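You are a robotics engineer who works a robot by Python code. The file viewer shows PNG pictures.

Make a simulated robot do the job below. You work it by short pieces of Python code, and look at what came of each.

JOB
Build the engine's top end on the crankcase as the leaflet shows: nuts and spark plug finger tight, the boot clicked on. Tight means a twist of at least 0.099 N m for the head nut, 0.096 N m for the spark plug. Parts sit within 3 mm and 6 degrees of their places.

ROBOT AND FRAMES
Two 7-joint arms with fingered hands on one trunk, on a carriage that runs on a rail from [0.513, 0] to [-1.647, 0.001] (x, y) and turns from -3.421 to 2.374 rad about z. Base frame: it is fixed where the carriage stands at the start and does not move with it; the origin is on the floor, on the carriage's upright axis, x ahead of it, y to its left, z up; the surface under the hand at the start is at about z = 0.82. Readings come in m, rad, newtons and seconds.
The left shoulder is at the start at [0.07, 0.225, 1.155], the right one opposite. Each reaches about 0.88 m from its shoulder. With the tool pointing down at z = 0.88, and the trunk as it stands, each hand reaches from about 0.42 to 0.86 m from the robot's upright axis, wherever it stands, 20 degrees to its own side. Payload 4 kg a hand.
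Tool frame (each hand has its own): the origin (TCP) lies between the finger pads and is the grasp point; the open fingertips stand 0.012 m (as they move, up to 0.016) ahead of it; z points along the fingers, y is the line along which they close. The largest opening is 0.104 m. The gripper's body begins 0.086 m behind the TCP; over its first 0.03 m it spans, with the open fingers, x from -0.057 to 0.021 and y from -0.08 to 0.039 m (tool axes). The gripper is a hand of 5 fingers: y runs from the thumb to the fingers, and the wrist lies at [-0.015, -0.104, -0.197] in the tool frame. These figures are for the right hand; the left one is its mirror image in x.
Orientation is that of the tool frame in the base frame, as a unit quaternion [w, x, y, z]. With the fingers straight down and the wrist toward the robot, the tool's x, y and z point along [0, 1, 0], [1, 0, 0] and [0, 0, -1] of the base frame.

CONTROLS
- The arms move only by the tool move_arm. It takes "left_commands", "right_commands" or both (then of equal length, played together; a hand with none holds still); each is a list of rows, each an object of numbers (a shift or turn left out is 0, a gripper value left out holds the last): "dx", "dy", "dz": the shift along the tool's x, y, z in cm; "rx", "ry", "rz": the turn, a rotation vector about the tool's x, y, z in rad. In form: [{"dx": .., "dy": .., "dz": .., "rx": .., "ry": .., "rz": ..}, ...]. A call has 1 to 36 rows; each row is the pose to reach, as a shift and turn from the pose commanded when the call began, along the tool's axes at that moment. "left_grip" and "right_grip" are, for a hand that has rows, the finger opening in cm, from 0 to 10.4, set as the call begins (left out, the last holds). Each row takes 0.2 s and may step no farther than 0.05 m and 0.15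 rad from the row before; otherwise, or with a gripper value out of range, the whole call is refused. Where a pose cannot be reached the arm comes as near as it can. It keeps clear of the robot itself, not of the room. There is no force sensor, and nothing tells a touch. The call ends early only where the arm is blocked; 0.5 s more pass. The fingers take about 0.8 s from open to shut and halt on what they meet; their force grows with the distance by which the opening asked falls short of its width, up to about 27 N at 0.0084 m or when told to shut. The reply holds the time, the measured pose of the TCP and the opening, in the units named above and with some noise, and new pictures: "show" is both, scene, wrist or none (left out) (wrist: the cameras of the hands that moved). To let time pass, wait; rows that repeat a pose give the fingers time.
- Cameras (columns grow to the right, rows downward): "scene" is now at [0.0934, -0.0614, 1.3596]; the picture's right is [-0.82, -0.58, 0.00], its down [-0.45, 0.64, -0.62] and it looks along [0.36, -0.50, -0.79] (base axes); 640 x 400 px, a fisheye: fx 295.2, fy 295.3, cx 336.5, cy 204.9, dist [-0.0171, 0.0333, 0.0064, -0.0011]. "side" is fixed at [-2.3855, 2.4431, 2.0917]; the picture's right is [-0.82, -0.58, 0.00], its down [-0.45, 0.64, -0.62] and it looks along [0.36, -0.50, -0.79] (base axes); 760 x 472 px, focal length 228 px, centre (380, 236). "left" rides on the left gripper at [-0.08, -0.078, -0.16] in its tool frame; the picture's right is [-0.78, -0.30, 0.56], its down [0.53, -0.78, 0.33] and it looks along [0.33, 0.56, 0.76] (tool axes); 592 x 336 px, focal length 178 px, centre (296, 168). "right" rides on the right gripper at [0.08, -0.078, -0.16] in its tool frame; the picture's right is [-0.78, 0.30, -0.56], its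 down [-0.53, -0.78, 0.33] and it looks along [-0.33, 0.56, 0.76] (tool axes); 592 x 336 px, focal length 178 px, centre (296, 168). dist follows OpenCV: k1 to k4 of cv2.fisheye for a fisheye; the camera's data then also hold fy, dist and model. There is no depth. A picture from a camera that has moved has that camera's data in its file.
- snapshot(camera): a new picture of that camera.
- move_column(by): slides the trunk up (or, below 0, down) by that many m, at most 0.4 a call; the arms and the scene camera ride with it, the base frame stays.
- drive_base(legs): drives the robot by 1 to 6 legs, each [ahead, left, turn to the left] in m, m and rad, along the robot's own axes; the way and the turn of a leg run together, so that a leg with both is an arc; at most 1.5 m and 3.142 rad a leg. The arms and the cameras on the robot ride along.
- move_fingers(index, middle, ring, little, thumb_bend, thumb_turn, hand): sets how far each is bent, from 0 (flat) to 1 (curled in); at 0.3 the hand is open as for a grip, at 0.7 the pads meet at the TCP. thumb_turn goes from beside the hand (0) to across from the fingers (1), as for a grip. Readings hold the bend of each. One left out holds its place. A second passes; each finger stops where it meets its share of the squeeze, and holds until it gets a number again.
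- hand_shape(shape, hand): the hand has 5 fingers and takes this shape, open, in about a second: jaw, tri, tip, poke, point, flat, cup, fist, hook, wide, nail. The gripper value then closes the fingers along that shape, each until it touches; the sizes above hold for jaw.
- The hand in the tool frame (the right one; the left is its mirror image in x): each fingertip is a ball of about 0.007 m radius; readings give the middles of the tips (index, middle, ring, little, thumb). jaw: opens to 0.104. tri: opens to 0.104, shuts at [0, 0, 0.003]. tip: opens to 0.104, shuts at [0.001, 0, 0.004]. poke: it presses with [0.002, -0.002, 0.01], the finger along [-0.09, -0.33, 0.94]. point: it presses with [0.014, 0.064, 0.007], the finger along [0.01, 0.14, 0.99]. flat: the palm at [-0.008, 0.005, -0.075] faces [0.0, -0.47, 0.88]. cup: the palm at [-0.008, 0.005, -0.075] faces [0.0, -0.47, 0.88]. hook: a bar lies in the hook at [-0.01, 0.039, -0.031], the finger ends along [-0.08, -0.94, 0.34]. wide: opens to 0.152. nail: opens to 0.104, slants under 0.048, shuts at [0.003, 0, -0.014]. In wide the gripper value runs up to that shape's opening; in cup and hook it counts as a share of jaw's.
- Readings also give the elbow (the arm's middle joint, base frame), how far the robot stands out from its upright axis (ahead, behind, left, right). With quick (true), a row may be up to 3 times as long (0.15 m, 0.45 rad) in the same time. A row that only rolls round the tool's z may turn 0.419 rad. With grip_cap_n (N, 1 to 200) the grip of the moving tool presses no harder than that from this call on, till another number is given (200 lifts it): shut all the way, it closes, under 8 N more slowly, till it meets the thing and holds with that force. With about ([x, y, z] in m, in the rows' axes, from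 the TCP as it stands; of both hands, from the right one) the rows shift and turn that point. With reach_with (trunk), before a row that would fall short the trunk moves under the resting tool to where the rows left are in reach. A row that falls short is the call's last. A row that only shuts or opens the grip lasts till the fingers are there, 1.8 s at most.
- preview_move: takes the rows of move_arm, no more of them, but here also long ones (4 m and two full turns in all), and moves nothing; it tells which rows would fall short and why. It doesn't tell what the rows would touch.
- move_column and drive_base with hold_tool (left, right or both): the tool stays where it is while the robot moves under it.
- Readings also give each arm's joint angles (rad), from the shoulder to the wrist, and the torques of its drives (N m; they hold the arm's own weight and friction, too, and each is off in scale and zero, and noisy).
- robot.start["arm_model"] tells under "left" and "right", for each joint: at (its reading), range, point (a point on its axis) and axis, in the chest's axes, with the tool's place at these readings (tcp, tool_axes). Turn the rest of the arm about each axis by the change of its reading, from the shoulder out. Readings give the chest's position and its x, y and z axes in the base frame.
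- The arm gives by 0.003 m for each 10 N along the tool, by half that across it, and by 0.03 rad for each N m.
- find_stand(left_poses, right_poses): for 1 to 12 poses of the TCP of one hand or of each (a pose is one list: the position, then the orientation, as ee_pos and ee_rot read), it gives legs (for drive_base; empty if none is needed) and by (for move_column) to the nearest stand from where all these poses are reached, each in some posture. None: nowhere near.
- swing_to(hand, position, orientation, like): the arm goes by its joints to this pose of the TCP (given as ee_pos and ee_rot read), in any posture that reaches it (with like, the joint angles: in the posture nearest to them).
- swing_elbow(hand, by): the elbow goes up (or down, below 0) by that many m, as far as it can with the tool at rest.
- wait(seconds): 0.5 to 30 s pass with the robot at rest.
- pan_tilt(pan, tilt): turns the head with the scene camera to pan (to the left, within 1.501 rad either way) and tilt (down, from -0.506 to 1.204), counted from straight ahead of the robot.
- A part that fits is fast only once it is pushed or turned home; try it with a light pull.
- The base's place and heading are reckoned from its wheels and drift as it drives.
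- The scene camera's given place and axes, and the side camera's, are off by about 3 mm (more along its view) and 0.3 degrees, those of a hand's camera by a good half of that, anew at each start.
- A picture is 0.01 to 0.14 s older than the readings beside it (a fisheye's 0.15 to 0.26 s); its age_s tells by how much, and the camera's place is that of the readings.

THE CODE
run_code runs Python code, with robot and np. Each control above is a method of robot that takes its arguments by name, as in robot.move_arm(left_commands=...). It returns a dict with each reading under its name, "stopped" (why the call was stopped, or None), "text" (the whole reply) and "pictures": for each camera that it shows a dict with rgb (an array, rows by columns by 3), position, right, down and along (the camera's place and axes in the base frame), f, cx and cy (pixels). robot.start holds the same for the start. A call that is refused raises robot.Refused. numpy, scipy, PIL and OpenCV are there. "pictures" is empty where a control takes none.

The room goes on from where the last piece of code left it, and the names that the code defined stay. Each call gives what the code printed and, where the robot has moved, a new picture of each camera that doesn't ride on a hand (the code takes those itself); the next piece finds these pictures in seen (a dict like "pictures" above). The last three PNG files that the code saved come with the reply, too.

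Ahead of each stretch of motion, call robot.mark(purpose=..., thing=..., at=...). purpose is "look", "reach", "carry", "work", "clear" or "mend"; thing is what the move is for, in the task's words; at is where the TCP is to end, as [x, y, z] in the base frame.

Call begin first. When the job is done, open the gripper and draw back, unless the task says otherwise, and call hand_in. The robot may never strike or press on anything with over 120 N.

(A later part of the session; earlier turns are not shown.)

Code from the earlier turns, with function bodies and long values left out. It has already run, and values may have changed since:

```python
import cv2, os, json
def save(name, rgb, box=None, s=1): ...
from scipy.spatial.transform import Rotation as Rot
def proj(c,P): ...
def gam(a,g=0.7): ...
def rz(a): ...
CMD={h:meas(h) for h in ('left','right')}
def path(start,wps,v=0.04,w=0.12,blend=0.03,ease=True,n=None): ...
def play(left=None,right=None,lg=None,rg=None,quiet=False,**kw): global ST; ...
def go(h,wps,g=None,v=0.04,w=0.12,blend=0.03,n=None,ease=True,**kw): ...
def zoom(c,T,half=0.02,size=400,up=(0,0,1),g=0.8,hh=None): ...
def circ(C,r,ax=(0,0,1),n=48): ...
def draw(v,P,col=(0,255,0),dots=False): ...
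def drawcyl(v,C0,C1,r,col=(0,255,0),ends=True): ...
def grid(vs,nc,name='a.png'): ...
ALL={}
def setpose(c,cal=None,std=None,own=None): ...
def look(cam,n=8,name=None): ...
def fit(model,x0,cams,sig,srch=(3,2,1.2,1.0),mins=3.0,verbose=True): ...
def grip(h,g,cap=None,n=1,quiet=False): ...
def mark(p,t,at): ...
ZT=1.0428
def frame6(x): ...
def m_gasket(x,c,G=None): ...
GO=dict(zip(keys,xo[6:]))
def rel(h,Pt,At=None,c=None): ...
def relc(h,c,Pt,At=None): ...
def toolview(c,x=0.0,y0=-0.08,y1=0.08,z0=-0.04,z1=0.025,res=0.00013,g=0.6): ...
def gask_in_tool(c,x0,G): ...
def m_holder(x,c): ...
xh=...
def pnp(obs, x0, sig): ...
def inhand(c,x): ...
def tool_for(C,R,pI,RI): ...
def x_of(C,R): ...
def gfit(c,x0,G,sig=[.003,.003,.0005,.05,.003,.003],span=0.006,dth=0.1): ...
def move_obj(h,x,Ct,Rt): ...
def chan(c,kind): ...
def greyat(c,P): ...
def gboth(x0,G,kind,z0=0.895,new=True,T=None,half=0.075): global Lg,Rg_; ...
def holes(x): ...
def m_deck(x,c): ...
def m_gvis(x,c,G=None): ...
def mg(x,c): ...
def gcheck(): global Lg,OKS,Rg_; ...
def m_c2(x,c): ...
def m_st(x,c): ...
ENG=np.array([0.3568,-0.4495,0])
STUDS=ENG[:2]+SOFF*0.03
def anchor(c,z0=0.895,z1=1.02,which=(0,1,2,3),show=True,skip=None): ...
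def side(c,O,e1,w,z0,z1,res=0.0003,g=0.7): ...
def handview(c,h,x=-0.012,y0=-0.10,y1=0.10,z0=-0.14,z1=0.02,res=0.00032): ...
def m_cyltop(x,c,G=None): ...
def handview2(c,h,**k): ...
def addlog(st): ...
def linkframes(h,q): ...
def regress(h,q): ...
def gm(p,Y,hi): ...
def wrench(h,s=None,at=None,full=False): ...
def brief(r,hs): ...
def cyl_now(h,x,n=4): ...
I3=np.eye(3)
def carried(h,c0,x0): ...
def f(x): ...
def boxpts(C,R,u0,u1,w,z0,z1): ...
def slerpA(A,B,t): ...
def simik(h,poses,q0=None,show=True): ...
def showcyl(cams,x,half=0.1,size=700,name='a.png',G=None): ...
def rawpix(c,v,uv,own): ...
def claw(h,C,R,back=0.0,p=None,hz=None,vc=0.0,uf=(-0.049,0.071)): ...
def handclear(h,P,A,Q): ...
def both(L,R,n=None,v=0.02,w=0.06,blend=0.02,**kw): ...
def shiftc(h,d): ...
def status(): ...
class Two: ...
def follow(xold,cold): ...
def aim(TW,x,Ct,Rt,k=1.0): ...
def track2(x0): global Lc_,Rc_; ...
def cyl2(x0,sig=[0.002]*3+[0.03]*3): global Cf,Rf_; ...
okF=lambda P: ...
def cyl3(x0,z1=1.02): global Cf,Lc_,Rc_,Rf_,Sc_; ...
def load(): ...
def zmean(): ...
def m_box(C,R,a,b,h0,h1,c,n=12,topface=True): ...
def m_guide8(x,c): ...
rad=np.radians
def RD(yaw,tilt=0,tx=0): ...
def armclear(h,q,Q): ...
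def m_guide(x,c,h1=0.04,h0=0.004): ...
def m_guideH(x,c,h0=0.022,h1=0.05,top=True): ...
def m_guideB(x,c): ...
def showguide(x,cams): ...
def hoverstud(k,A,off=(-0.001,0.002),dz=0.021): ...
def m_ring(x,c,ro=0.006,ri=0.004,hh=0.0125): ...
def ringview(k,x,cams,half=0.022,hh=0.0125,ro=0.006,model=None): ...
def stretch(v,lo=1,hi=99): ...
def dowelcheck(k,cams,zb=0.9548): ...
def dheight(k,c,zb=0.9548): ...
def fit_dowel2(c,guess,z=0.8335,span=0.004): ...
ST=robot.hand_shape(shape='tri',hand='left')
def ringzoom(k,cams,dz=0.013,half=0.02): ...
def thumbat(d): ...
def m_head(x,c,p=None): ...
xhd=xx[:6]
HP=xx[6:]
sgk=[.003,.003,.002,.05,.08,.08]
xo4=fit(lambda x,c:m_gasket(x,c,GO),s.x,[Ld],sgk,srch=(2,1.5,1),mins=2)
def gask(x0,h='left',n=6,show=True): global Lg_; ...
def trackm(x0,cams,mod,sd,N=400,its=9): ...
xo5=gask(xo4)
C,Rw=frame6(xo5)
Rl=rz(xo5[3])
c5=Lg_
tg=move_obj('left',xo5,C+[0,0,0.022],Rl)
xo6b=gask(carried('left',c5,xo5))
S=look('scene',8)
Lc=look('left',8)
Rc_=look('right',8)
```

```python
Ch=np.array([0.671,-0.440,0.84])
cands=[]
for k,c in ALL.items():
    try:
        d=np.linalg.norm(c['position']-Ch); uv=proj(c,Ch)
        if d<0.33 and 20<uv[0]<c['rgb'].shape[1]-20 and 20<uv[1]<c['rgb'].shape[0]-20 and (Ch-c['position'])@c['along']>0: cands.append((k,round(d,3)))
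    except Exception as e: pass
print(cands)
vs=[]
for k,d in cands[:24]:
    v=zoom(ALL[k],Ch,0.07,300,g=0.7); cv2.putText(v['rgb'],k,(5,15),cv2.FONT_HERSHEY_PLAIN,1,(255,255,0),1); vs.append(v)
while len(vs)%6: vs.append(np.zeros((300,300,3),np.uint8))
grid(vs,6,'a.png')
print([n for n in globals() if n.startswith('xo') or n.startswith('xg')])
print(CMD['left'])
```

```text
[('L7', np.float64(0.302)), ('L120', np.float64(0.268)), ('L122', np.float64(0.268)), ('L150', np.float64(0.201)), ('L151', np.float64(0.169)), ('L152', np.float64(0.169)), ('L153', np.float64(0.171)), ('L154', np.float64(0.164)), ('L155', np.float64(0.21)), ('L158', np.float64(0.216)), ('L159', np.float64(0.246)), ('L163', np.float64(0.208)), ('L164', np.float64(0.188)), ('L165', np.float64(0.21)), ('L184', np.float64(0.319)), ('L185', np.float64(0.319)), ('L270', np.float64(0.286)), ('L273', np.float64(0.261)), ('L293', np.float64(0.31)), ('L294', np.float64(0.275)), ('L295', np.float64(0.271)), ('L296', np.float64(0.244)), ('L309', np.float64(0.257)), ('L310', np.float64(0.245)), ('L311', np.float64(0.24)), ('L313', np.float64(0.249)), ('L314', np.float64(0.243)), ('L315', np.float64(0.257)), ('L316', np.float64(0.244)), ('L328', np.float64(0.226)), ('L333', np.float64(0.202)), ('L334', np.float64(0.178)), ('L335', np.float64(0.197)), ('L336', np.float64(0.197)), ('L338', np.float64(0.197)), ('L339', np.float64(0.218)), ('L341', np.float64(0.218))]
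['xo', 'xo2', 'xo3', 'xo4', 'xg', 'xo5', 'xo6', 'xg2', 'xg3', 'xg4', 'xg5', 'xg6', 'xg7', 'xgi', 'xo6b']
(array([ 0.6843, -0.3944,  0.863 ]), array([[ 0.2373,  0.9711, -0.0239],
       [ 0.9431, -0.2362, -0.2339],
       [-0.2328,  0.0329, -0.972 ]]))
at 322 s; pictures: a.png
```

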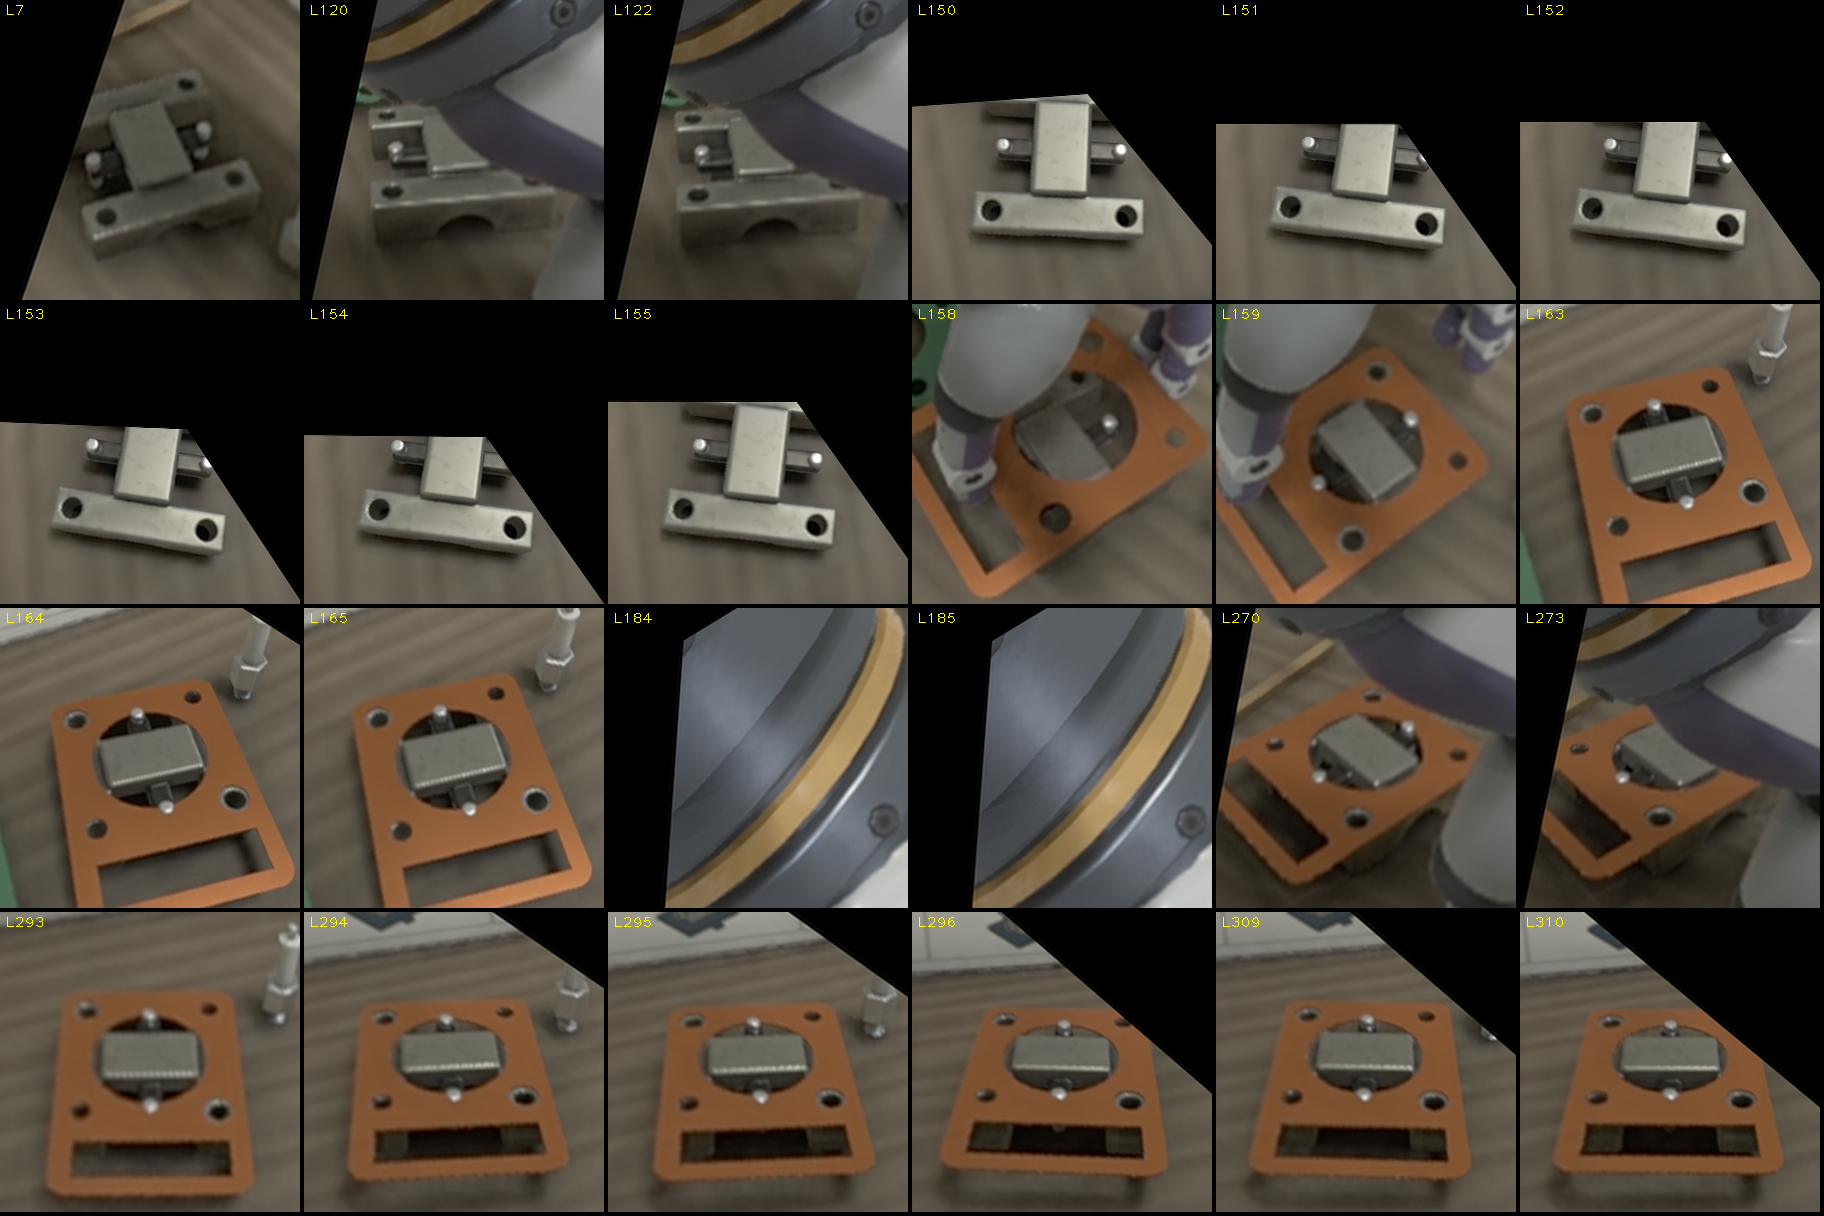

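```python
for n in ['xo2','xo3','xo4','xo5','xo6','xo6b']: x=globals()[n]; print(n,x[:3],np.degrees(x[3:6]).round(1))
vs=[]
for k in ['L328','L333','L334','L335','L336','L338','L339','L341']:
    v=zoom(ALL[k],Ch+[0,0.01,0.005],0.075,450,g=0.6); cv2.putText(v['rgb'],k,(5,15),cv2.FONT_HERSHEY_PLAIN,1,(255,255,0),1); vs.append(v)
grid(vs,4,'a.png')
vs=[]
for k in ['L7','L120','L150','L155']:
    v=zoom(ALL[k],Ch,0.05,450,g=0.6); cv2.putText(v['rgb'],k,(5,15),cv2.FONT_HERSHEY_PLAIN,1,(255,255,0),1); vs.append(v)
grid(vs,4,'b.png')
```

```text
xo2 [ 0.6713 -0.4409  0.8436] [75.6 -0.3 -0. ]
xo3 [ 0.6682 -0.4411  0.8615] [74.3  3.5 -0.4]
xo4 [ 0.6698 -0.4397  0.8536] [74.1 12.2 -4.4]
xo5 [ 0.6702 -0.4398  0.8552] [73.1 13.6 -1.3]
xo6 [ 0.6719 -0.44    0.8412] [75.6 -0.6  0. ]
xo6b [ 0.6697 -0.4377  0.8607] [73.1 20.6 -7.8]
at 322 s; pictures: a.png, b.png
```

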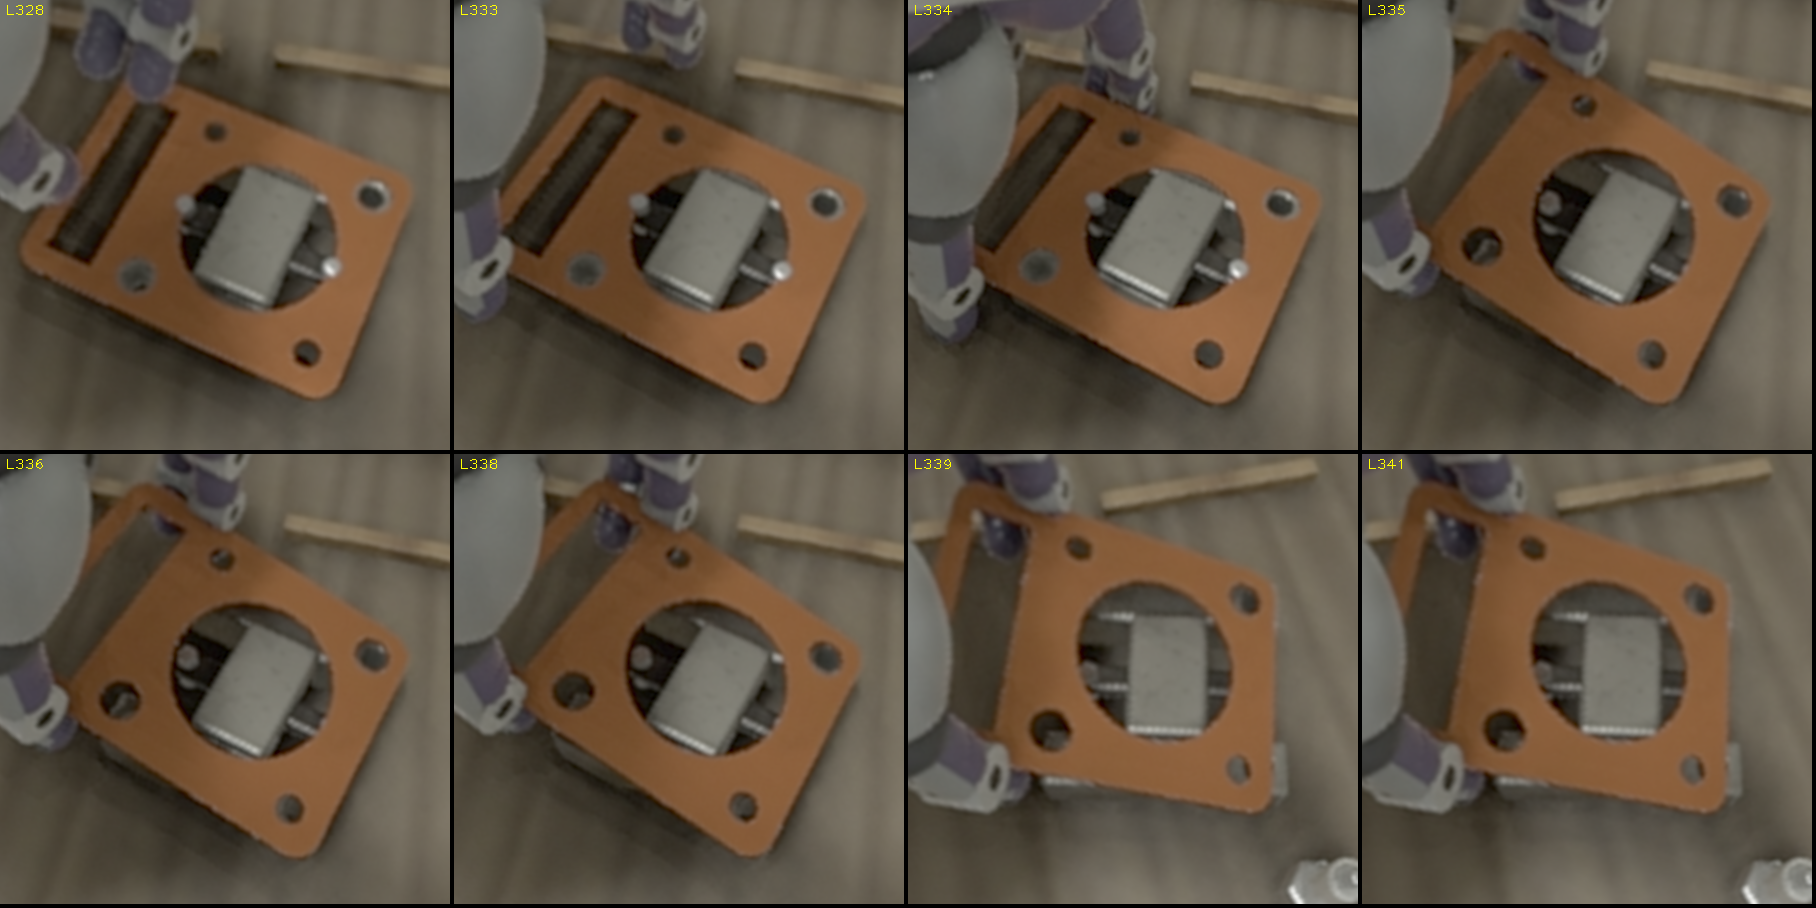

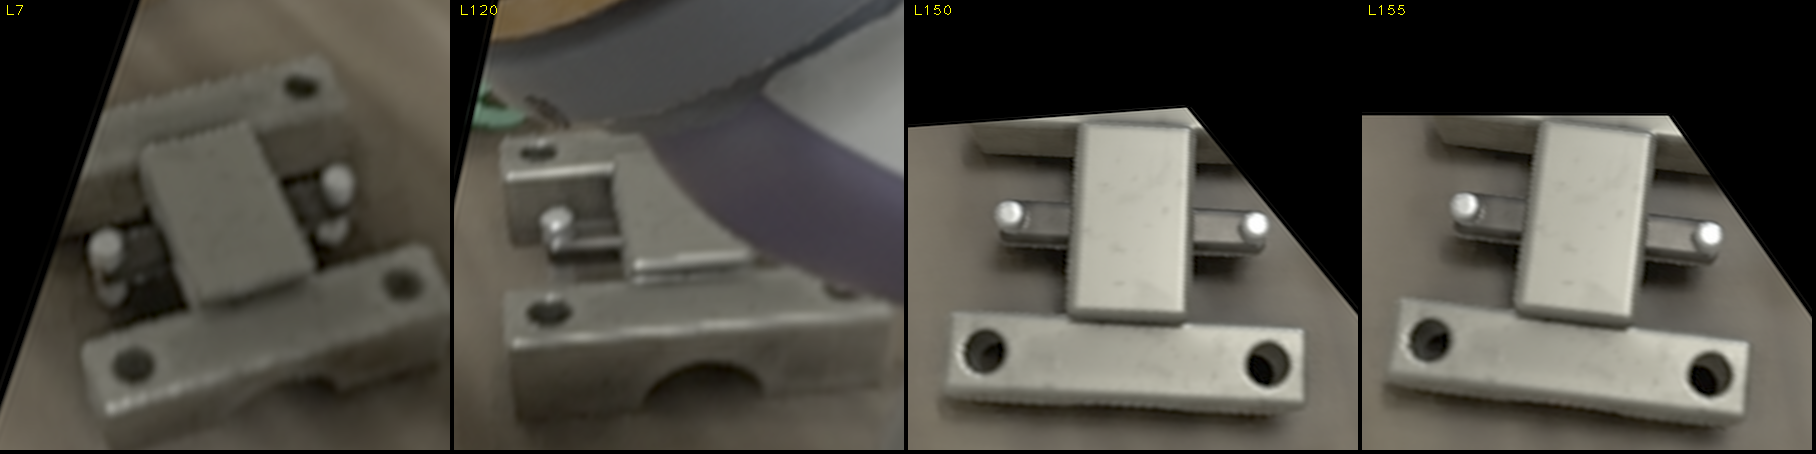

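```python
Hc=np.array([0.671,-0.440]); P0,A0_=CMD['left']
th0=np.degrees(np.arctan2(P0[1]-Hc[1],P0[0]-Hc[0])); r0=np.linalg.norm(P0[:2]-Hc); print(th0,r0)
wps=[]
for s in np.linspace(0,1,10)[1:]:
    th=th0+(-14.4-th0)*s; r=r0+(0.0375-r0)*max(0,(s-0.55)/0.45); z=0.863+0.002*np.sin(np.pi*s)-0.006*max(0,(s-0.6)/0.4)
    Az=rz(rad(th-th0))@A0_; Av=RD(th-90)
    wps.append((np.r_[Hc+r*np.array([np.cos(rad(th)),np.sin(rad(th))]),z],slerpA(Az,Av,min(1,s*1.3))))
pp=path(CMD['left'],wps,0.03,0.11,0.01); print(len(pp)); o=simik('left',pp)
mark('mend','orange head gasket',wps[-1][0])
r=play(left=pp)
Q=rz(rad(-14.4-th0)); C,R=frame6(xo6b); 
xg0=x_of(np.r_[Hc+(-0.0115)*np.array([np.cos(rad(-14.4)),np.sin(rad(-14.4))]),0.853],Q@R)
Lg_=look('left',6); v=zoom(Lg_,np.r_[Hc,0.85],0.09,700,g=0.6); draw(v,m_gasket(xg0,Lg_,GO)[0],dots=True); grid([v],1,'a.png'); print(ST['left_fingertips'])
```

```text
73.71931925023004 0.047470166778340386
16
[[ 0.4198  1.0172 -1.3485  1.7191  0.0702 -1.2719  2.5484  0.7782 -0.1339  1.2488]
 [ 0.4452  1.0777 -1.3905  1.7162  0.0335 -1.1141  2.404   0.7893 -0.1299  1.2661]
 [ 0.478   1.1244 -1.429   1.6957  0.004  -0.9523  2.2528  0.7972 -0.1278  1.2805]
 [ 0.5189  1.1565 -1.4673  1.6605 -0.0157 -0.79    2.0936  0.8023 -0.1281  1.2918]
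 [ 0.5697  1.1734 -1.5105  1.6137 -0.0229 -0.6312  1.9254  0.805  -0.1312  1.2997]
 [ 0.6324  1.1713 -1.5664  1.5582 -0.018  -0.4823  1.7513  0.8049 -0.1384  1.3039]
 [ 0.703   1.1595 -1.6377  1.4911 -0.0141 -0.3177  1.5931  0.8035 -0.1481  1.3069]
 [ 0.7893  1.1364 -1.7355  1.4049 -0.0215 -0.1223  1.4719  0.8005 -0.1615  1.3097]] [ 0.8141  1.1277 -1.7653  1.3814 -0.0286 -0.0737  1.4498  0.7993 -0.1658  1.3103]
t 325.4 stopped: None
  left [ 0.7067 -0.45    0.8576] err [-0.6 -0.7  0.6] [-0.  -0.2 -0.4] gap 0.0641 F [-0.1 -0.8 -0.8] q [0.8, 1.13, -1.75, 1.38, 0.01, -0.08, 1.4]
[[-0.0083, 0.0413, 0.0026], [0.0093, 0.0411, 0.0044], [0.0243, -0.0071, -0.0564], [0.0364, -0.0079, -0.0633], [0.0002, -0.0415, 0.0032]]
at 325 s; pictures: scene, side, a.png
```

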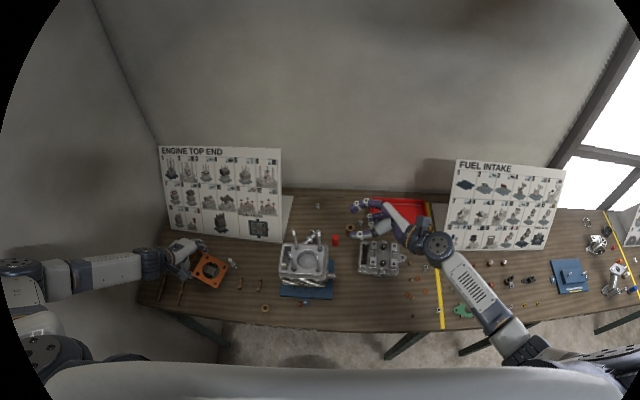

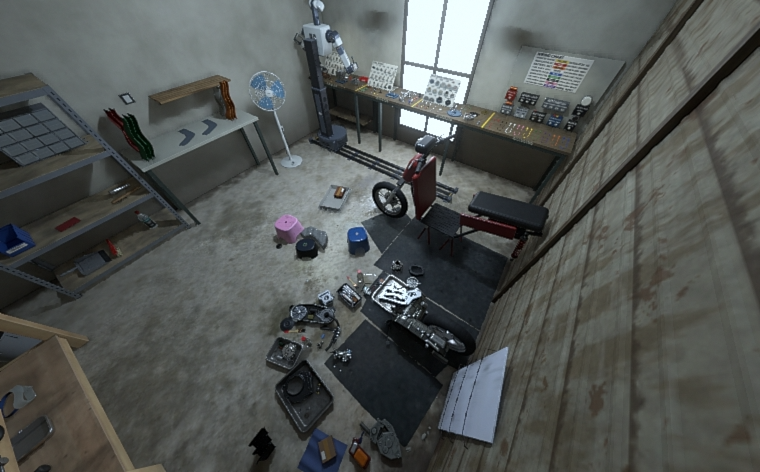

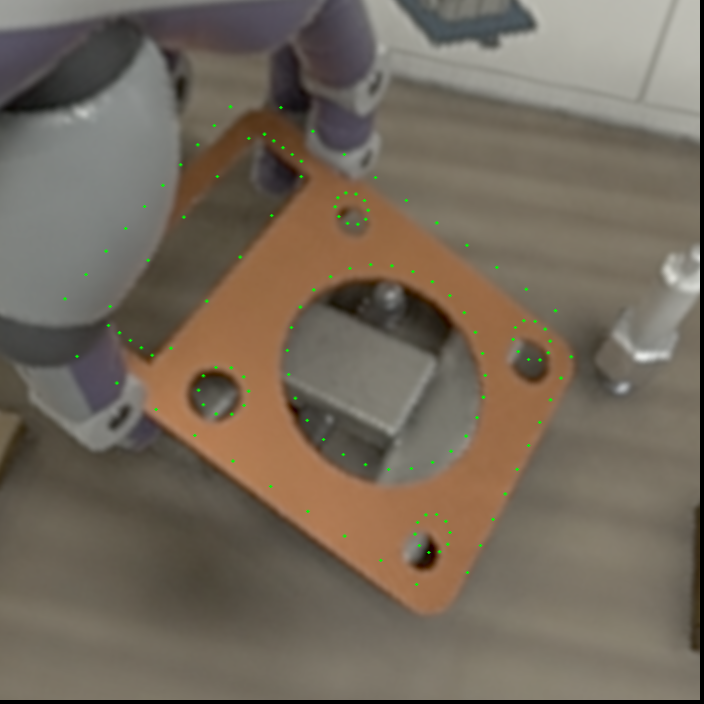

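```python
Lq=look('left',6); mod=lambda x,c:m_gasket(x,c,GO)
x1=trackm(xg0,[Lq],mod,[.003,.003,.003,.05,.08,.08]); x1=fit(mod,x1,[Lq],sgk,srch=(2,1.5,1),mins=2); print(x1[:3],np.degrees(x1[3:]).round(1))
P,A=CMD['left']
r=play(left=[(P+[0,0,-0.002],A),(P+[0,0,-0.003],A),(P+[0,0,-0.003],A)],lg=9.8)
x2=x1.copy(); x2[2]=0.845; x2[4:]=[-0.02,-0.08]
Lg_=look('left',8); x2=trackm(x2,[Lg_],mod,[.003,.003,.003,.05,.08,.08]); x2=fit(mod,x2,[Lg_],sgk,srch=(2,1.5,1),mins=2); print(x2[:3],np.degrees(x2[3:]).round(1))
v=zoom(Lg_,np.r_[Hc,0.85],0.09,700,g=0.6); draw(v,m_gasket(x2,Lg_,GO)[0],dots=True); draw(v,m_holder(xh,Lg_)[0],(255,0,255),dots=True); grid([v],1,'a.png'); print(ST['left_fingertips'])
```

```text
fit [('L344', 120, 0.2)]
[ 0.6602 -0.433   0.8531] [-17.9  -5.  -20.1]
t 326.5 stopped: None
  left [ 0.7061 -0.4485  0.8548] err [-1.2  0.8  0.8] [-0.  -0.2 -0.3] gap 0.0952 F [0.2 0.3 0.4] q [0.78, 1.12, -1.73, 1.37, 0.0, -0.07, 1.4]
  fit [('L345', 122, 0.17)]
[ 0.6572 -0.4346  0.8444] [-17.   -2.5  -4.4]
[[-0.0089, 0.0563, 0.0026], [0.0085, 0.0557, 0.004], [0.025, -0.0064, -0.0567], [0.0356, -0.0081, -0.0622], [-0.0001, -0.0581, 0.0025]]
at 327 s; pictures: scene, side, a.png
```

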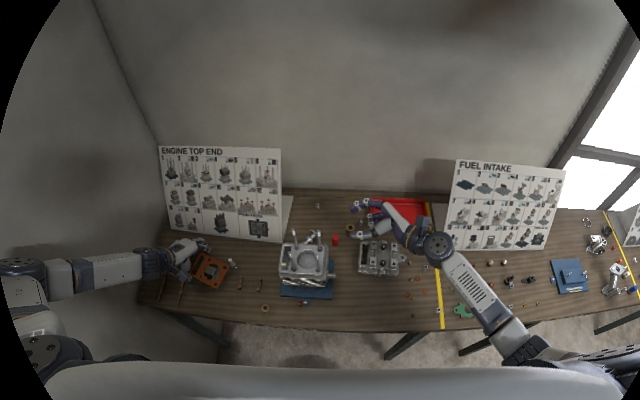

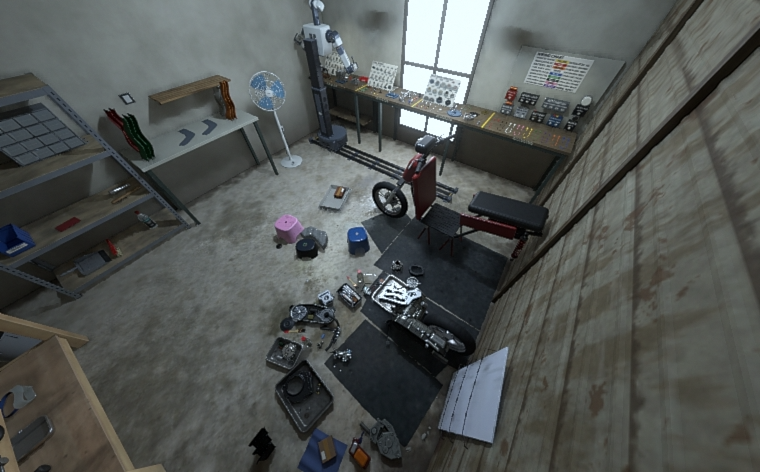

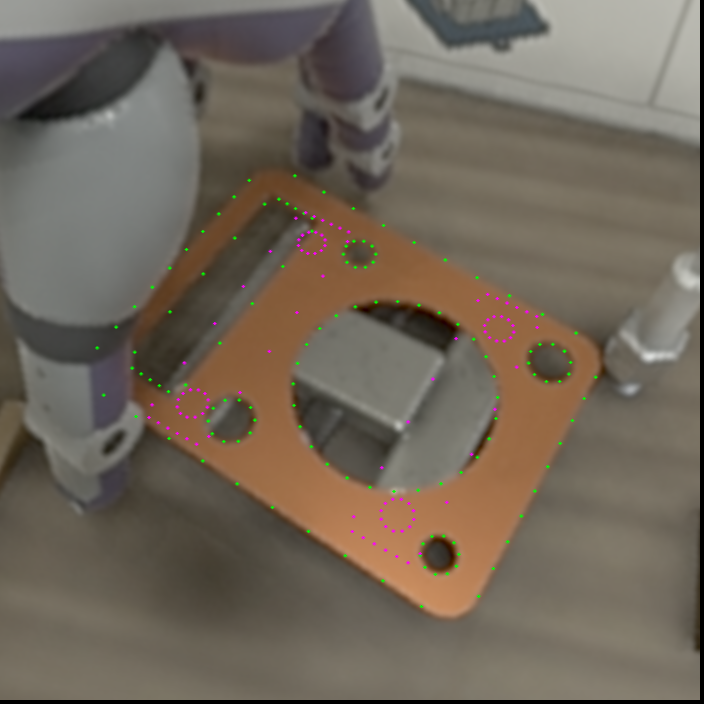

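```python
C,R=frame6(x2); Ag=R@RD(-90); Pg=C+0.013*R[:,0]-0.009*R[:,2]
print(Pg); mark('reach','orange head gasket',Pg)
r=go('left',[((CMD['left'][0]+Pg)/2+[-0.006,0.002,0.004],slerpA(CMD['left'][1],Ag,0.6)),(Pg,Ag)],v=0.02,blend=0.01,n=5)
x3=gask(x2)
C,R=frame6(x3); p,Rr=inhand(Lg_,x3); print('COM in hand',((p+0.013*Rr[:,0])*1000).round(1),np.degrees(Rot.from_matrix(Rr@RD(-90)).as_rotvec()).round(1))
```

```text
[ 0.6703 -0.4388  0.8365]
t 327.9 stopped: None
  left [ 0.6687 -0.439   0.8387] err [-1.6 -0.2  2.2] [ 0.2 -0.  -0. ] gap 0.0933 F [ 0.1 -0.4 -0.5] q [0.65, 1.08, -1.62, 1.46, -0.19, -0.24, 1.45]
  fit [('L346', 93, 0.23)]
[ 0.6587 -0.4336  0.8448] [-16.8  -1.4  -4.4] in hand [-11.2  -0.4  -8.8] droop -0.3 depth at grip [-9.2, -7.9]
COM in hand [ 1.8 -0.4 -8.7] [ 0.9 -0.3 -0.2]
at 328 s; pictures: scene, side, a.png
```

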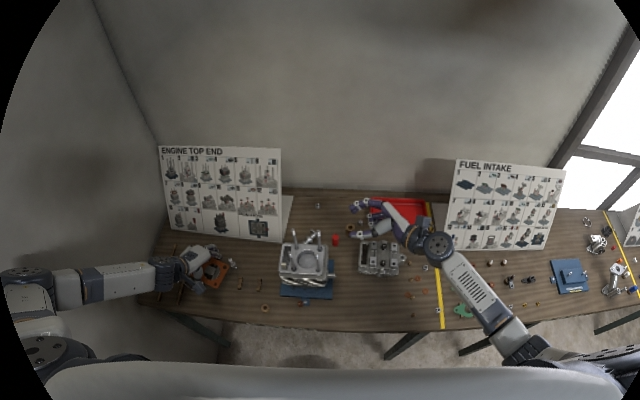

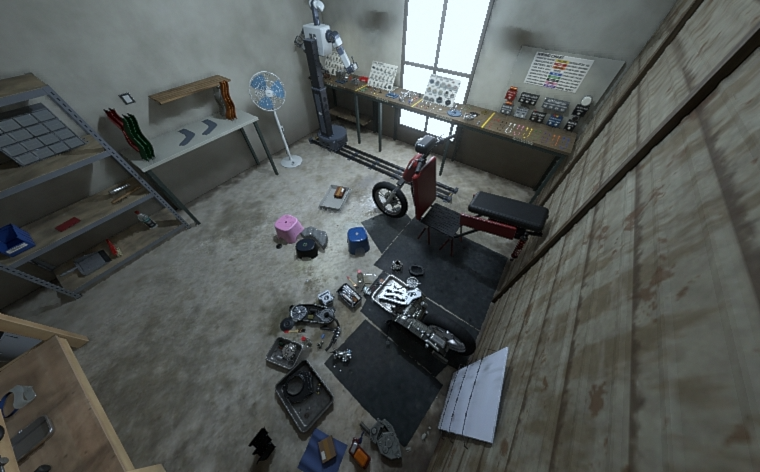

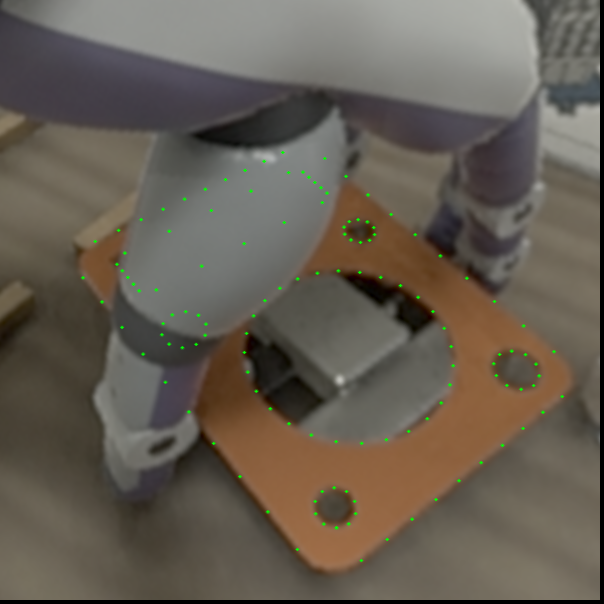

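```python
P,A=CMD['left']; P=P+A@[0.0018,0,0.0003]
r=play(left=[(P,A)]*4,lg=7.6,grip_cap_n=6); print(ST['left_fingertips'])
mark('carry','orange head gasket',ENG+[0.013,0,1.05])
r=go('left',[(P+[0,0,0.012],slerpA(A,RD(-106),0.5)),(P+[0,0,0.03],RD(-105))],v=0.012,n=4)
x4=gask(carried('left',Lg_,x3)); print(ST['left_fingertips'])
C,R=frame6(x4); p,Rr=inhand(Lg_,x4); print('COM in hand',((p+0.013*Rr[:,0])*1000).round(1),np.degrees(Rot.from_matrix(Rr@RD(-90)).as_rotvec()).round(1))
```

```text
t 329.1 stopped: None
  left [ 0.6722 -0.4388  0.8381] err [0.2 0.5 1.7] [ 0.1  0.1 -0. ] gap 0.0797 F [-0.2 -0.7 -0.6] q [0.65, 1.08, -1.61, 1.45, -0.19, -0.23, 1.45]
[[-0.0081, 0.0467, 0.0039], [0.0089, 0.045, 0.0042], [0.0258, -0.0068, -0.0591], [0.0365, -0.0081, -0.0648], [0.0005, -0.0445, 0.0038]]
t 330.5 stopped: None
  left [ 0.6707 -0.4404  0.867 ] err [-1.3 -1.1  0.6] [-0.1  0.2 -0.2] gap 0.0747 F [ 0.  -0.2  0.3] q [0.81, 1.14, -1.76, 1.52, -0.0, -0.18, 1.41]
  fit [('L347', 94, 0.19)]
[ 0.6598 -0.438   0.8769] [-16.    4.    9.6] in hand [-12.9   1.3 -10.2] droop -10.3 depth at grip [-1.9, 0.0]
[[-0.0086, 0.0461, 0.0039], [0.0094, 0.0444, 0.0027], [0.0257, -0.0052, -0.0596], [0.0365, -0.0081, -0.0648], [-0.0008, -0.0446, 0.0024]]
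COM in hand [-0.1  1.4 -7.9] [  1.4 -10.3   0.8]
at 330 s; pictures: scene, side, a.png
```

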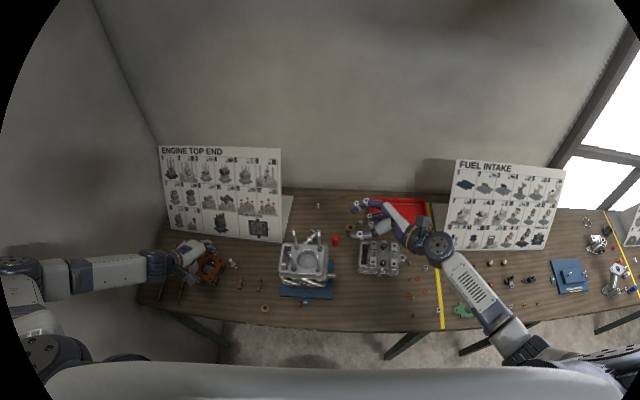

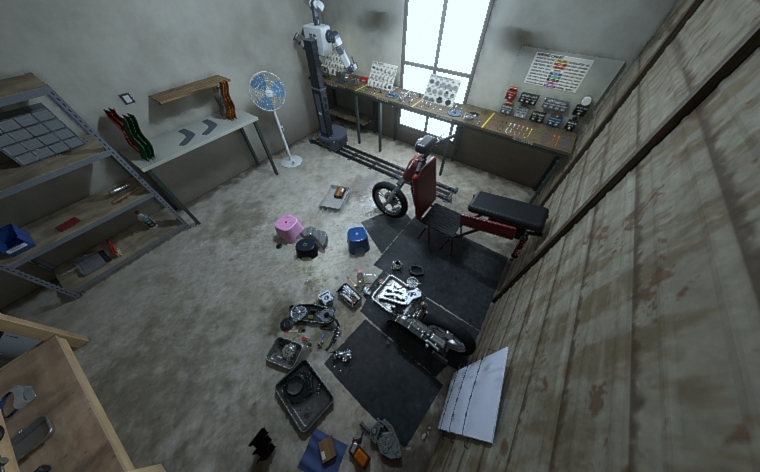

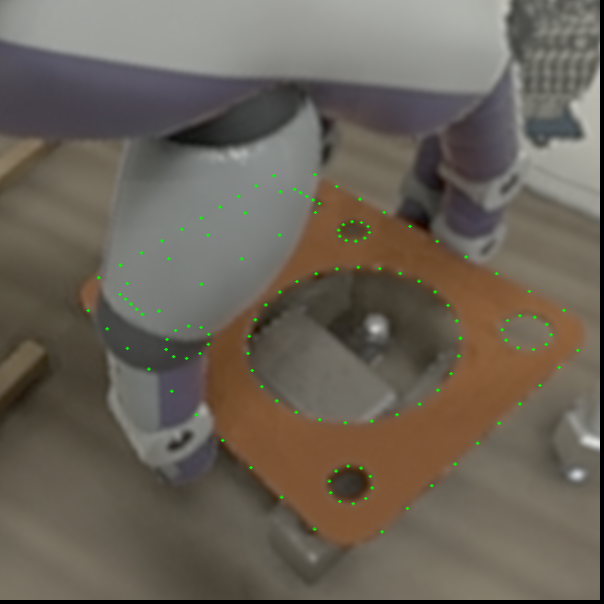

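```python
import time
for i in range(2):
    time.sleep(0.4)
    x4=gask(x4,show=(i==1)); print(Lg_.get('t'),Lg_.keys() if i==0 else '')
```

```text
fit [('L348', 94, 0.23)]
[ 0.6597 -0.4378  0.8773] [-16.    4.3   9.5] in hand [-13.    1.1 -10.7] droop -10.2 depth at grip [-2.7, -0.3]
None dict_keys(['position', 'right', 'down', 'along', 'f', 'cx', 'cy', 'age_s', 'rgb', 'cam', 'stand', 'raw', 'gray', 'st', 'name'])
  fit [('L349', 96, 0.23)]
[ 0.6597 -0.4379  0.8772] [-16.    4.2   9.6] in hand [-13.    1.1 -10.6] droop -10.3 depth at grip [-2.3, -0.1]
None 
at 330 s; pictures: a.png
```

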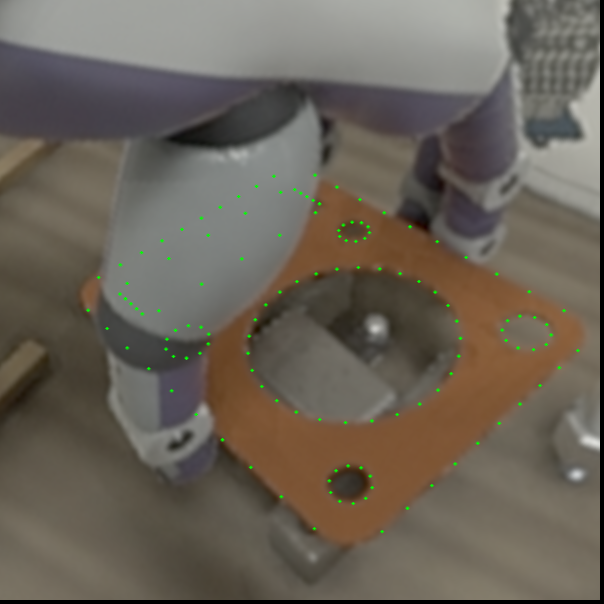

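```python
Pt,At=move_obj('left',x4,ENG+[0,0,1.060],I3); P,A=CMD['left']
pp=path(CMD['left'],[(np.array([0.62,-0.435,1.0]),slerpA(A,At,0.5)),(np.array([0.50,-0.44,1.075]),slerpA(A,At,0.9)),(Pt+[0.02,0,0.008],At),(Pt,At)],0.036,0.1,0.04)
print(len(pp),Pt); o=simik('left',pp)
C,R=frame6(x4); p_,R_=inhand(Lg_,x4)
for P_,A_ in pp: 
    c=P_+A_@p_; Rw=A_@R_; print((c-0.042*Rw[:,0]).round(3),end=' ')
```

```text
13 [ 0.3708 -0.4477  1.0515]
[[ 0.8656  1.1692 -1.8015  1.591   0.0368 -0.2508  1.3929  0.8062 -0.1612  1.3252]
 [ 0.9579  1.2173 -1.8523  1.7344  0.1161 -0.3788  1.3459  0.813  -0.1569  1.3438]
 [ 1.0289  1.2572 -1.8686  1.864   0.1869 -0.5065  1.301   0.818  -0.1513  1.358 ]
 [ 1.0835  1.2826 -1.863   1.9798  0.2439 -0.6382  1.2725  0.8209 -0.1477  1.3675]
 [ 1.1209  1.2759 -1.8455  2.0777  0.2797 -0.7803  1.2743  0.8203 -0.152   1.3706]
 [ 1.1463  1.2313 -1.8245  2.1559  0.3017 -0.9334  1.3027  0.8152 -0.1667  1.3677]
 [ 1.1682  1.1592 -1.8021  2.2159  0.3252 -1.0914  1.3422  0.8057 -0.1891  1.3619]
 [ 1.1885  1.0688 -1.7787  2.2564  0.3547 -1.2447  1.3857  0.7915 -0.2161  1.3552]
 [ 1.1952  0.9583 -1.7605  2.2645  0.3752 -1.3753  1.435   0.7709 -0.2461  1.3453]
 [ 1.1869  0.8362 -1.7494  2.2412  0.3835 -1.4773  1.4837  0.7442 -0.2752  1.3323]
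 [ 1.1706  0.7124 -1.743   2.1952  0.3858 -1.5553  1.5258  0.7134 -0.3004  1.318 ]
 [ 1.1529  0.5932 -1.7378  2.1363  0.388  -1.6168  1.5592  0.6805 -0.3205  1.3045]
 [ 1.1402  0.5387 -1.7394  2.102   0.3832 -1.6351  1.5735  0.6645 -0.3278  1.2973]] [ 1.1402  0.5387 -1.7394  2.102   0.3832 -1.6351  1.5735  0.6645 -0.3278  1.2973]
[ 0.613 -0.426  0.9  ] [ 0.599 -0.427  0.931] [ 0.586 -0.428  0.962] [ 0.571 -0.428  0.992] [ 0.551 -0.43   1.017] [ 0.524 -0.432  1.037] [ 0.494 -0.435  1.054] [ 0.464 -0.438  1.07 ] [ 0.432 -0.441  1.078] [ 0.399 -0.444  1.077] [ 0.364 -0.446  1.072] [ 0.33  -0.449  1.065] [ 0.314 -0.449  1.06 ]
at 330 s; pictures: none, as the robot has not moved
```

```python
r=play(left=pp); print(ST['left_fingertips'])
x5=gask(carried('left',Lg_,x4),show=False)
Lg=look('left',12); Rg_=look('right',12)
anchor(Lg,0.975,1.02,skip=okF); anchor(Rg_,0.975,1.02,skip=okF)
def gview(x0,cams,T=None,half=0.075):
    mod=lambda x,c:m_gasket(x,c,GO); out=[]; vs=[]
    for cs in [[c] for c in cams]+([cams] if len(cams)>1 else []):
        y=fit(mod,trackm(x0,cs,mod,[.002,.002,.002,.01,.03,.03]),cs,sgk,srch=(1.5,1.2,1),mins=2); print('   ',((y[:3]-ENG)*1000).round(1),np.degrees(y[3:6]).round(2)); out.append(y)
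    for c,x in zip(cams,out):
        v=zoom(c,x0[:3]+[0.01,0,-0.01] if T is None else T,half,700,g=0.7); draw(v,mod(x,c)[0],(255,0,255),dots=True)
        for p in STUDS: drawcyl(v,[*p,0.965],[*p,ZT],0.004,(255,255,0),ends=False); draw(v,circ([*p,ZT+0.001],0.003,n=12),(255,255,0),True)
        vs.append(v)
    grid(vs,len(vs)); return out
og=gview(x5,[Lg,Rg_]); holes(og[0])
```

```text
t 333.6 stopped: None
  left [ 0.3723 -0.4461  1.0519] err [1.5 1.6 0.4] [ 0.  -0.1 -0.3] gap 0.0725 F [-0.2  0.3  0.9] q [1.15, 0.54, -1.75, 2.11, 0.38, -1.63, 1.58]
[[-0.0096, 0.0459, 0.0045], [0.009, 0.0449, 0.0042], [0.0254, -0.0069, -0.0565], [0.0352, -0.0072, -0.0634], [-0.0001, -0.0457, 0.0022]]
  fit [('L350', 92, 0.19)]
[ 0.3581 -0.4466  1.06  ] [-0.8  0.5  0.1] in hand [-12.7   0.2 -11.1] droop -10.6 depth at grip [-2.8, -0.1]
  anchor L351 4 130 [-0.7  0.4 -0.2  1.5 -0.5 -0. ]
  anchor R352 3 130 [-1.6  0.1 -0.4 -0.9  1.1  0.4]
  fit [('L351', 94, 0.21)]
    [   0.5    3.7 1059.9] [-0.79  0.71  0.26]
  fit [('R352', 120, 0.22)]
    [  -0.1    3.6 1060.1] [-0.67  1.11  0.8 ]
  fit [('L351', 94, 0.25), ('R352', 121, 0.26)]
    [   0.3    3.7 1060. ] [-0.89  0.96  0.69]
holes vs tips [array([ 0.9,  3.2, 17.3]), array([ 0.1,  3.3, 16.6]), array([ 0.9,  4.1, 17.6]), array([ 0.1,  4.1, 16.8])]
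at 334 s; pictures: scene, side, a.png
```

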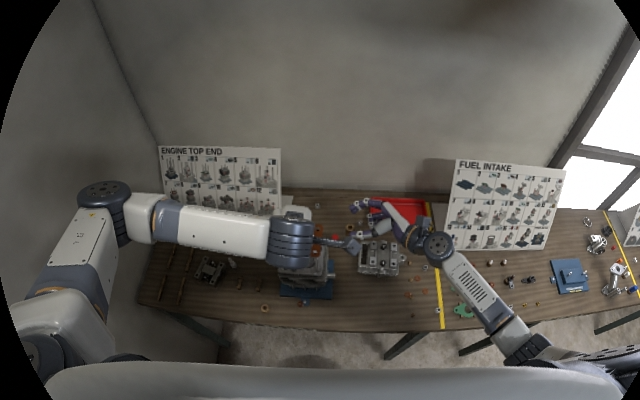

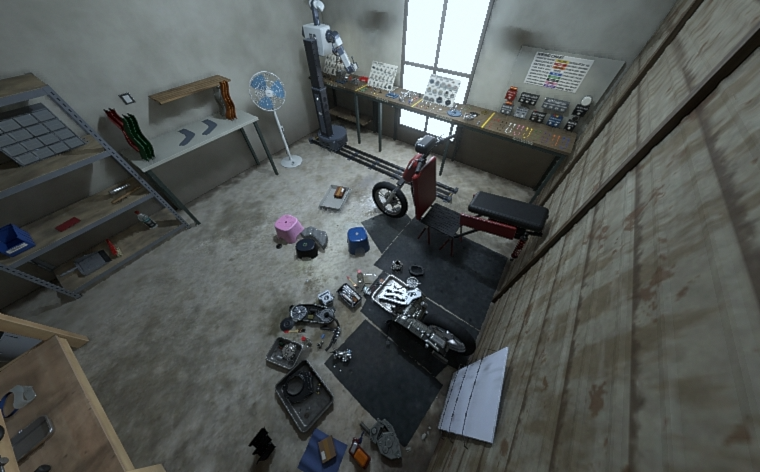

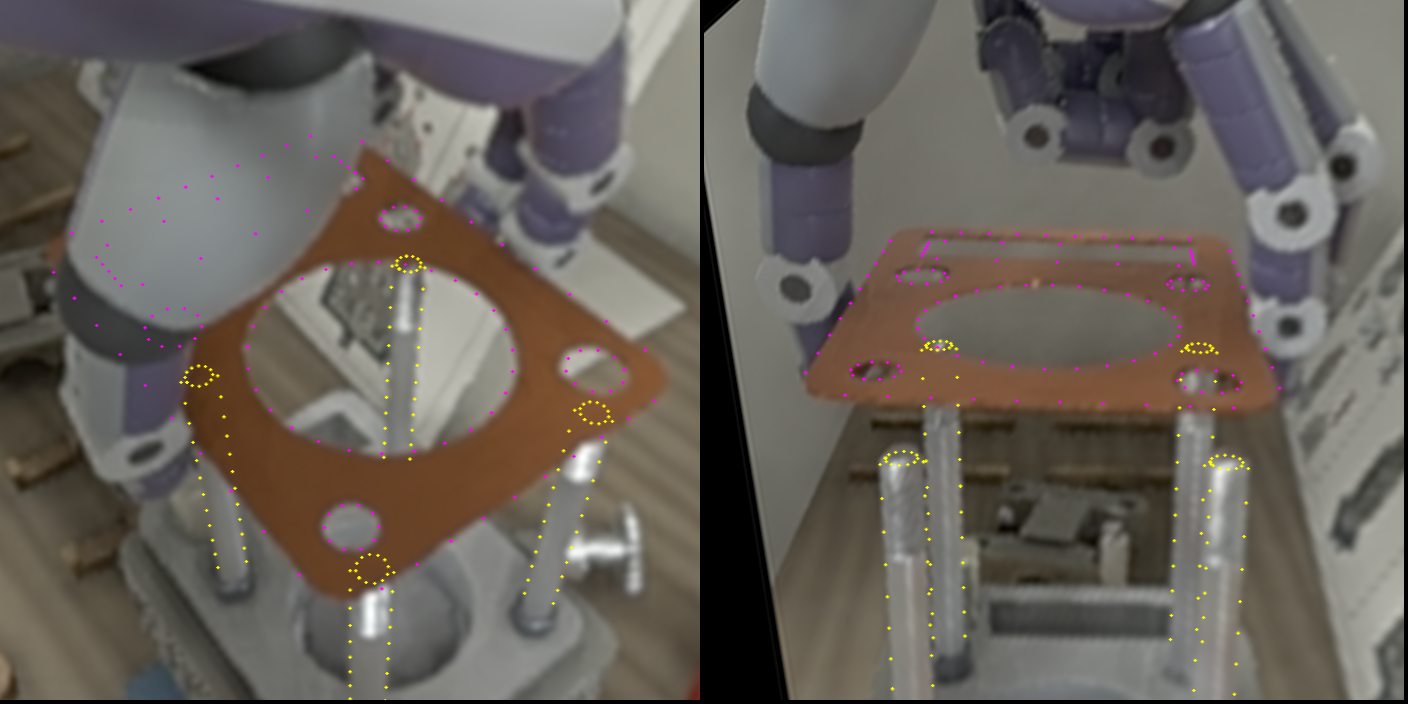

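```python
xa=np.mean(og[:2],0)
Pt,At=move_obj('left',xa,ENG+[0,0,1.0495],I3)
r=go('left',[(Pt,At)],n=3)
Lg=look('left',12); Rg2=look('right',12); Rg2['own']=Rg_['own']; setpose(Rg2)
anchor(Lg,0.975,1.02,skip=okF); anchor(Rg2,0.975,1.02,skip=okF)
og=gview(np.r_[ENG[:2],1.0495,0,0,0],[Lg,Rg2]); holes(og[0]); holes(og[1])
```

```text
t 334.7 stopped: None
  left [ 0.3711 -0.4508  1.0411] err [ 0.4  0.5 -0.1] [ 0.2 -0.1 -0.2] gap 0.0725 F [0.  0.4 0.7] q [1.13, 0.53, -1.76, 2.08, 0.36, -1.63, 1.59]
  anchor L353 5 136 [-1.2  0.5  0.   1.4 -0.4  0.6]
  anchor R354 3 126 [-1.4  0.1 -0.3 -0.5  1.2  0.3]
  fit [('L353', 89, 0.23)]
    [  -0.3   -0.2 1050.6] [ 0.11  0.21 -0.13]
  fit [('R354', 122, 0.23)]
    [   0.3   -0.8 1050.3] [0.18 0.54 0.35]
  fit [('L353', 92, 0.25), ('R354', 124, 0.28)]
    [  -0.3   -0.7 1050.4] [0.03 0.34 0.25]
holes vs tips [array([-0.4, -0.2,  8. ]), array([-0.3, -0.2,  7.7]), array([-0.4, -0.3,  7.8]), array([-0.3, -0.3,  7.6])]
holes vs tips [array([ 0.2, -0.7,  7.6]), array([ 0.4, -0.7,  7. ]), array([ 0.2, -0.9,  7.9]), array([ 0.4, -0.9,  7.4])]
at 335 s; pictures: scene, side, a.png
```

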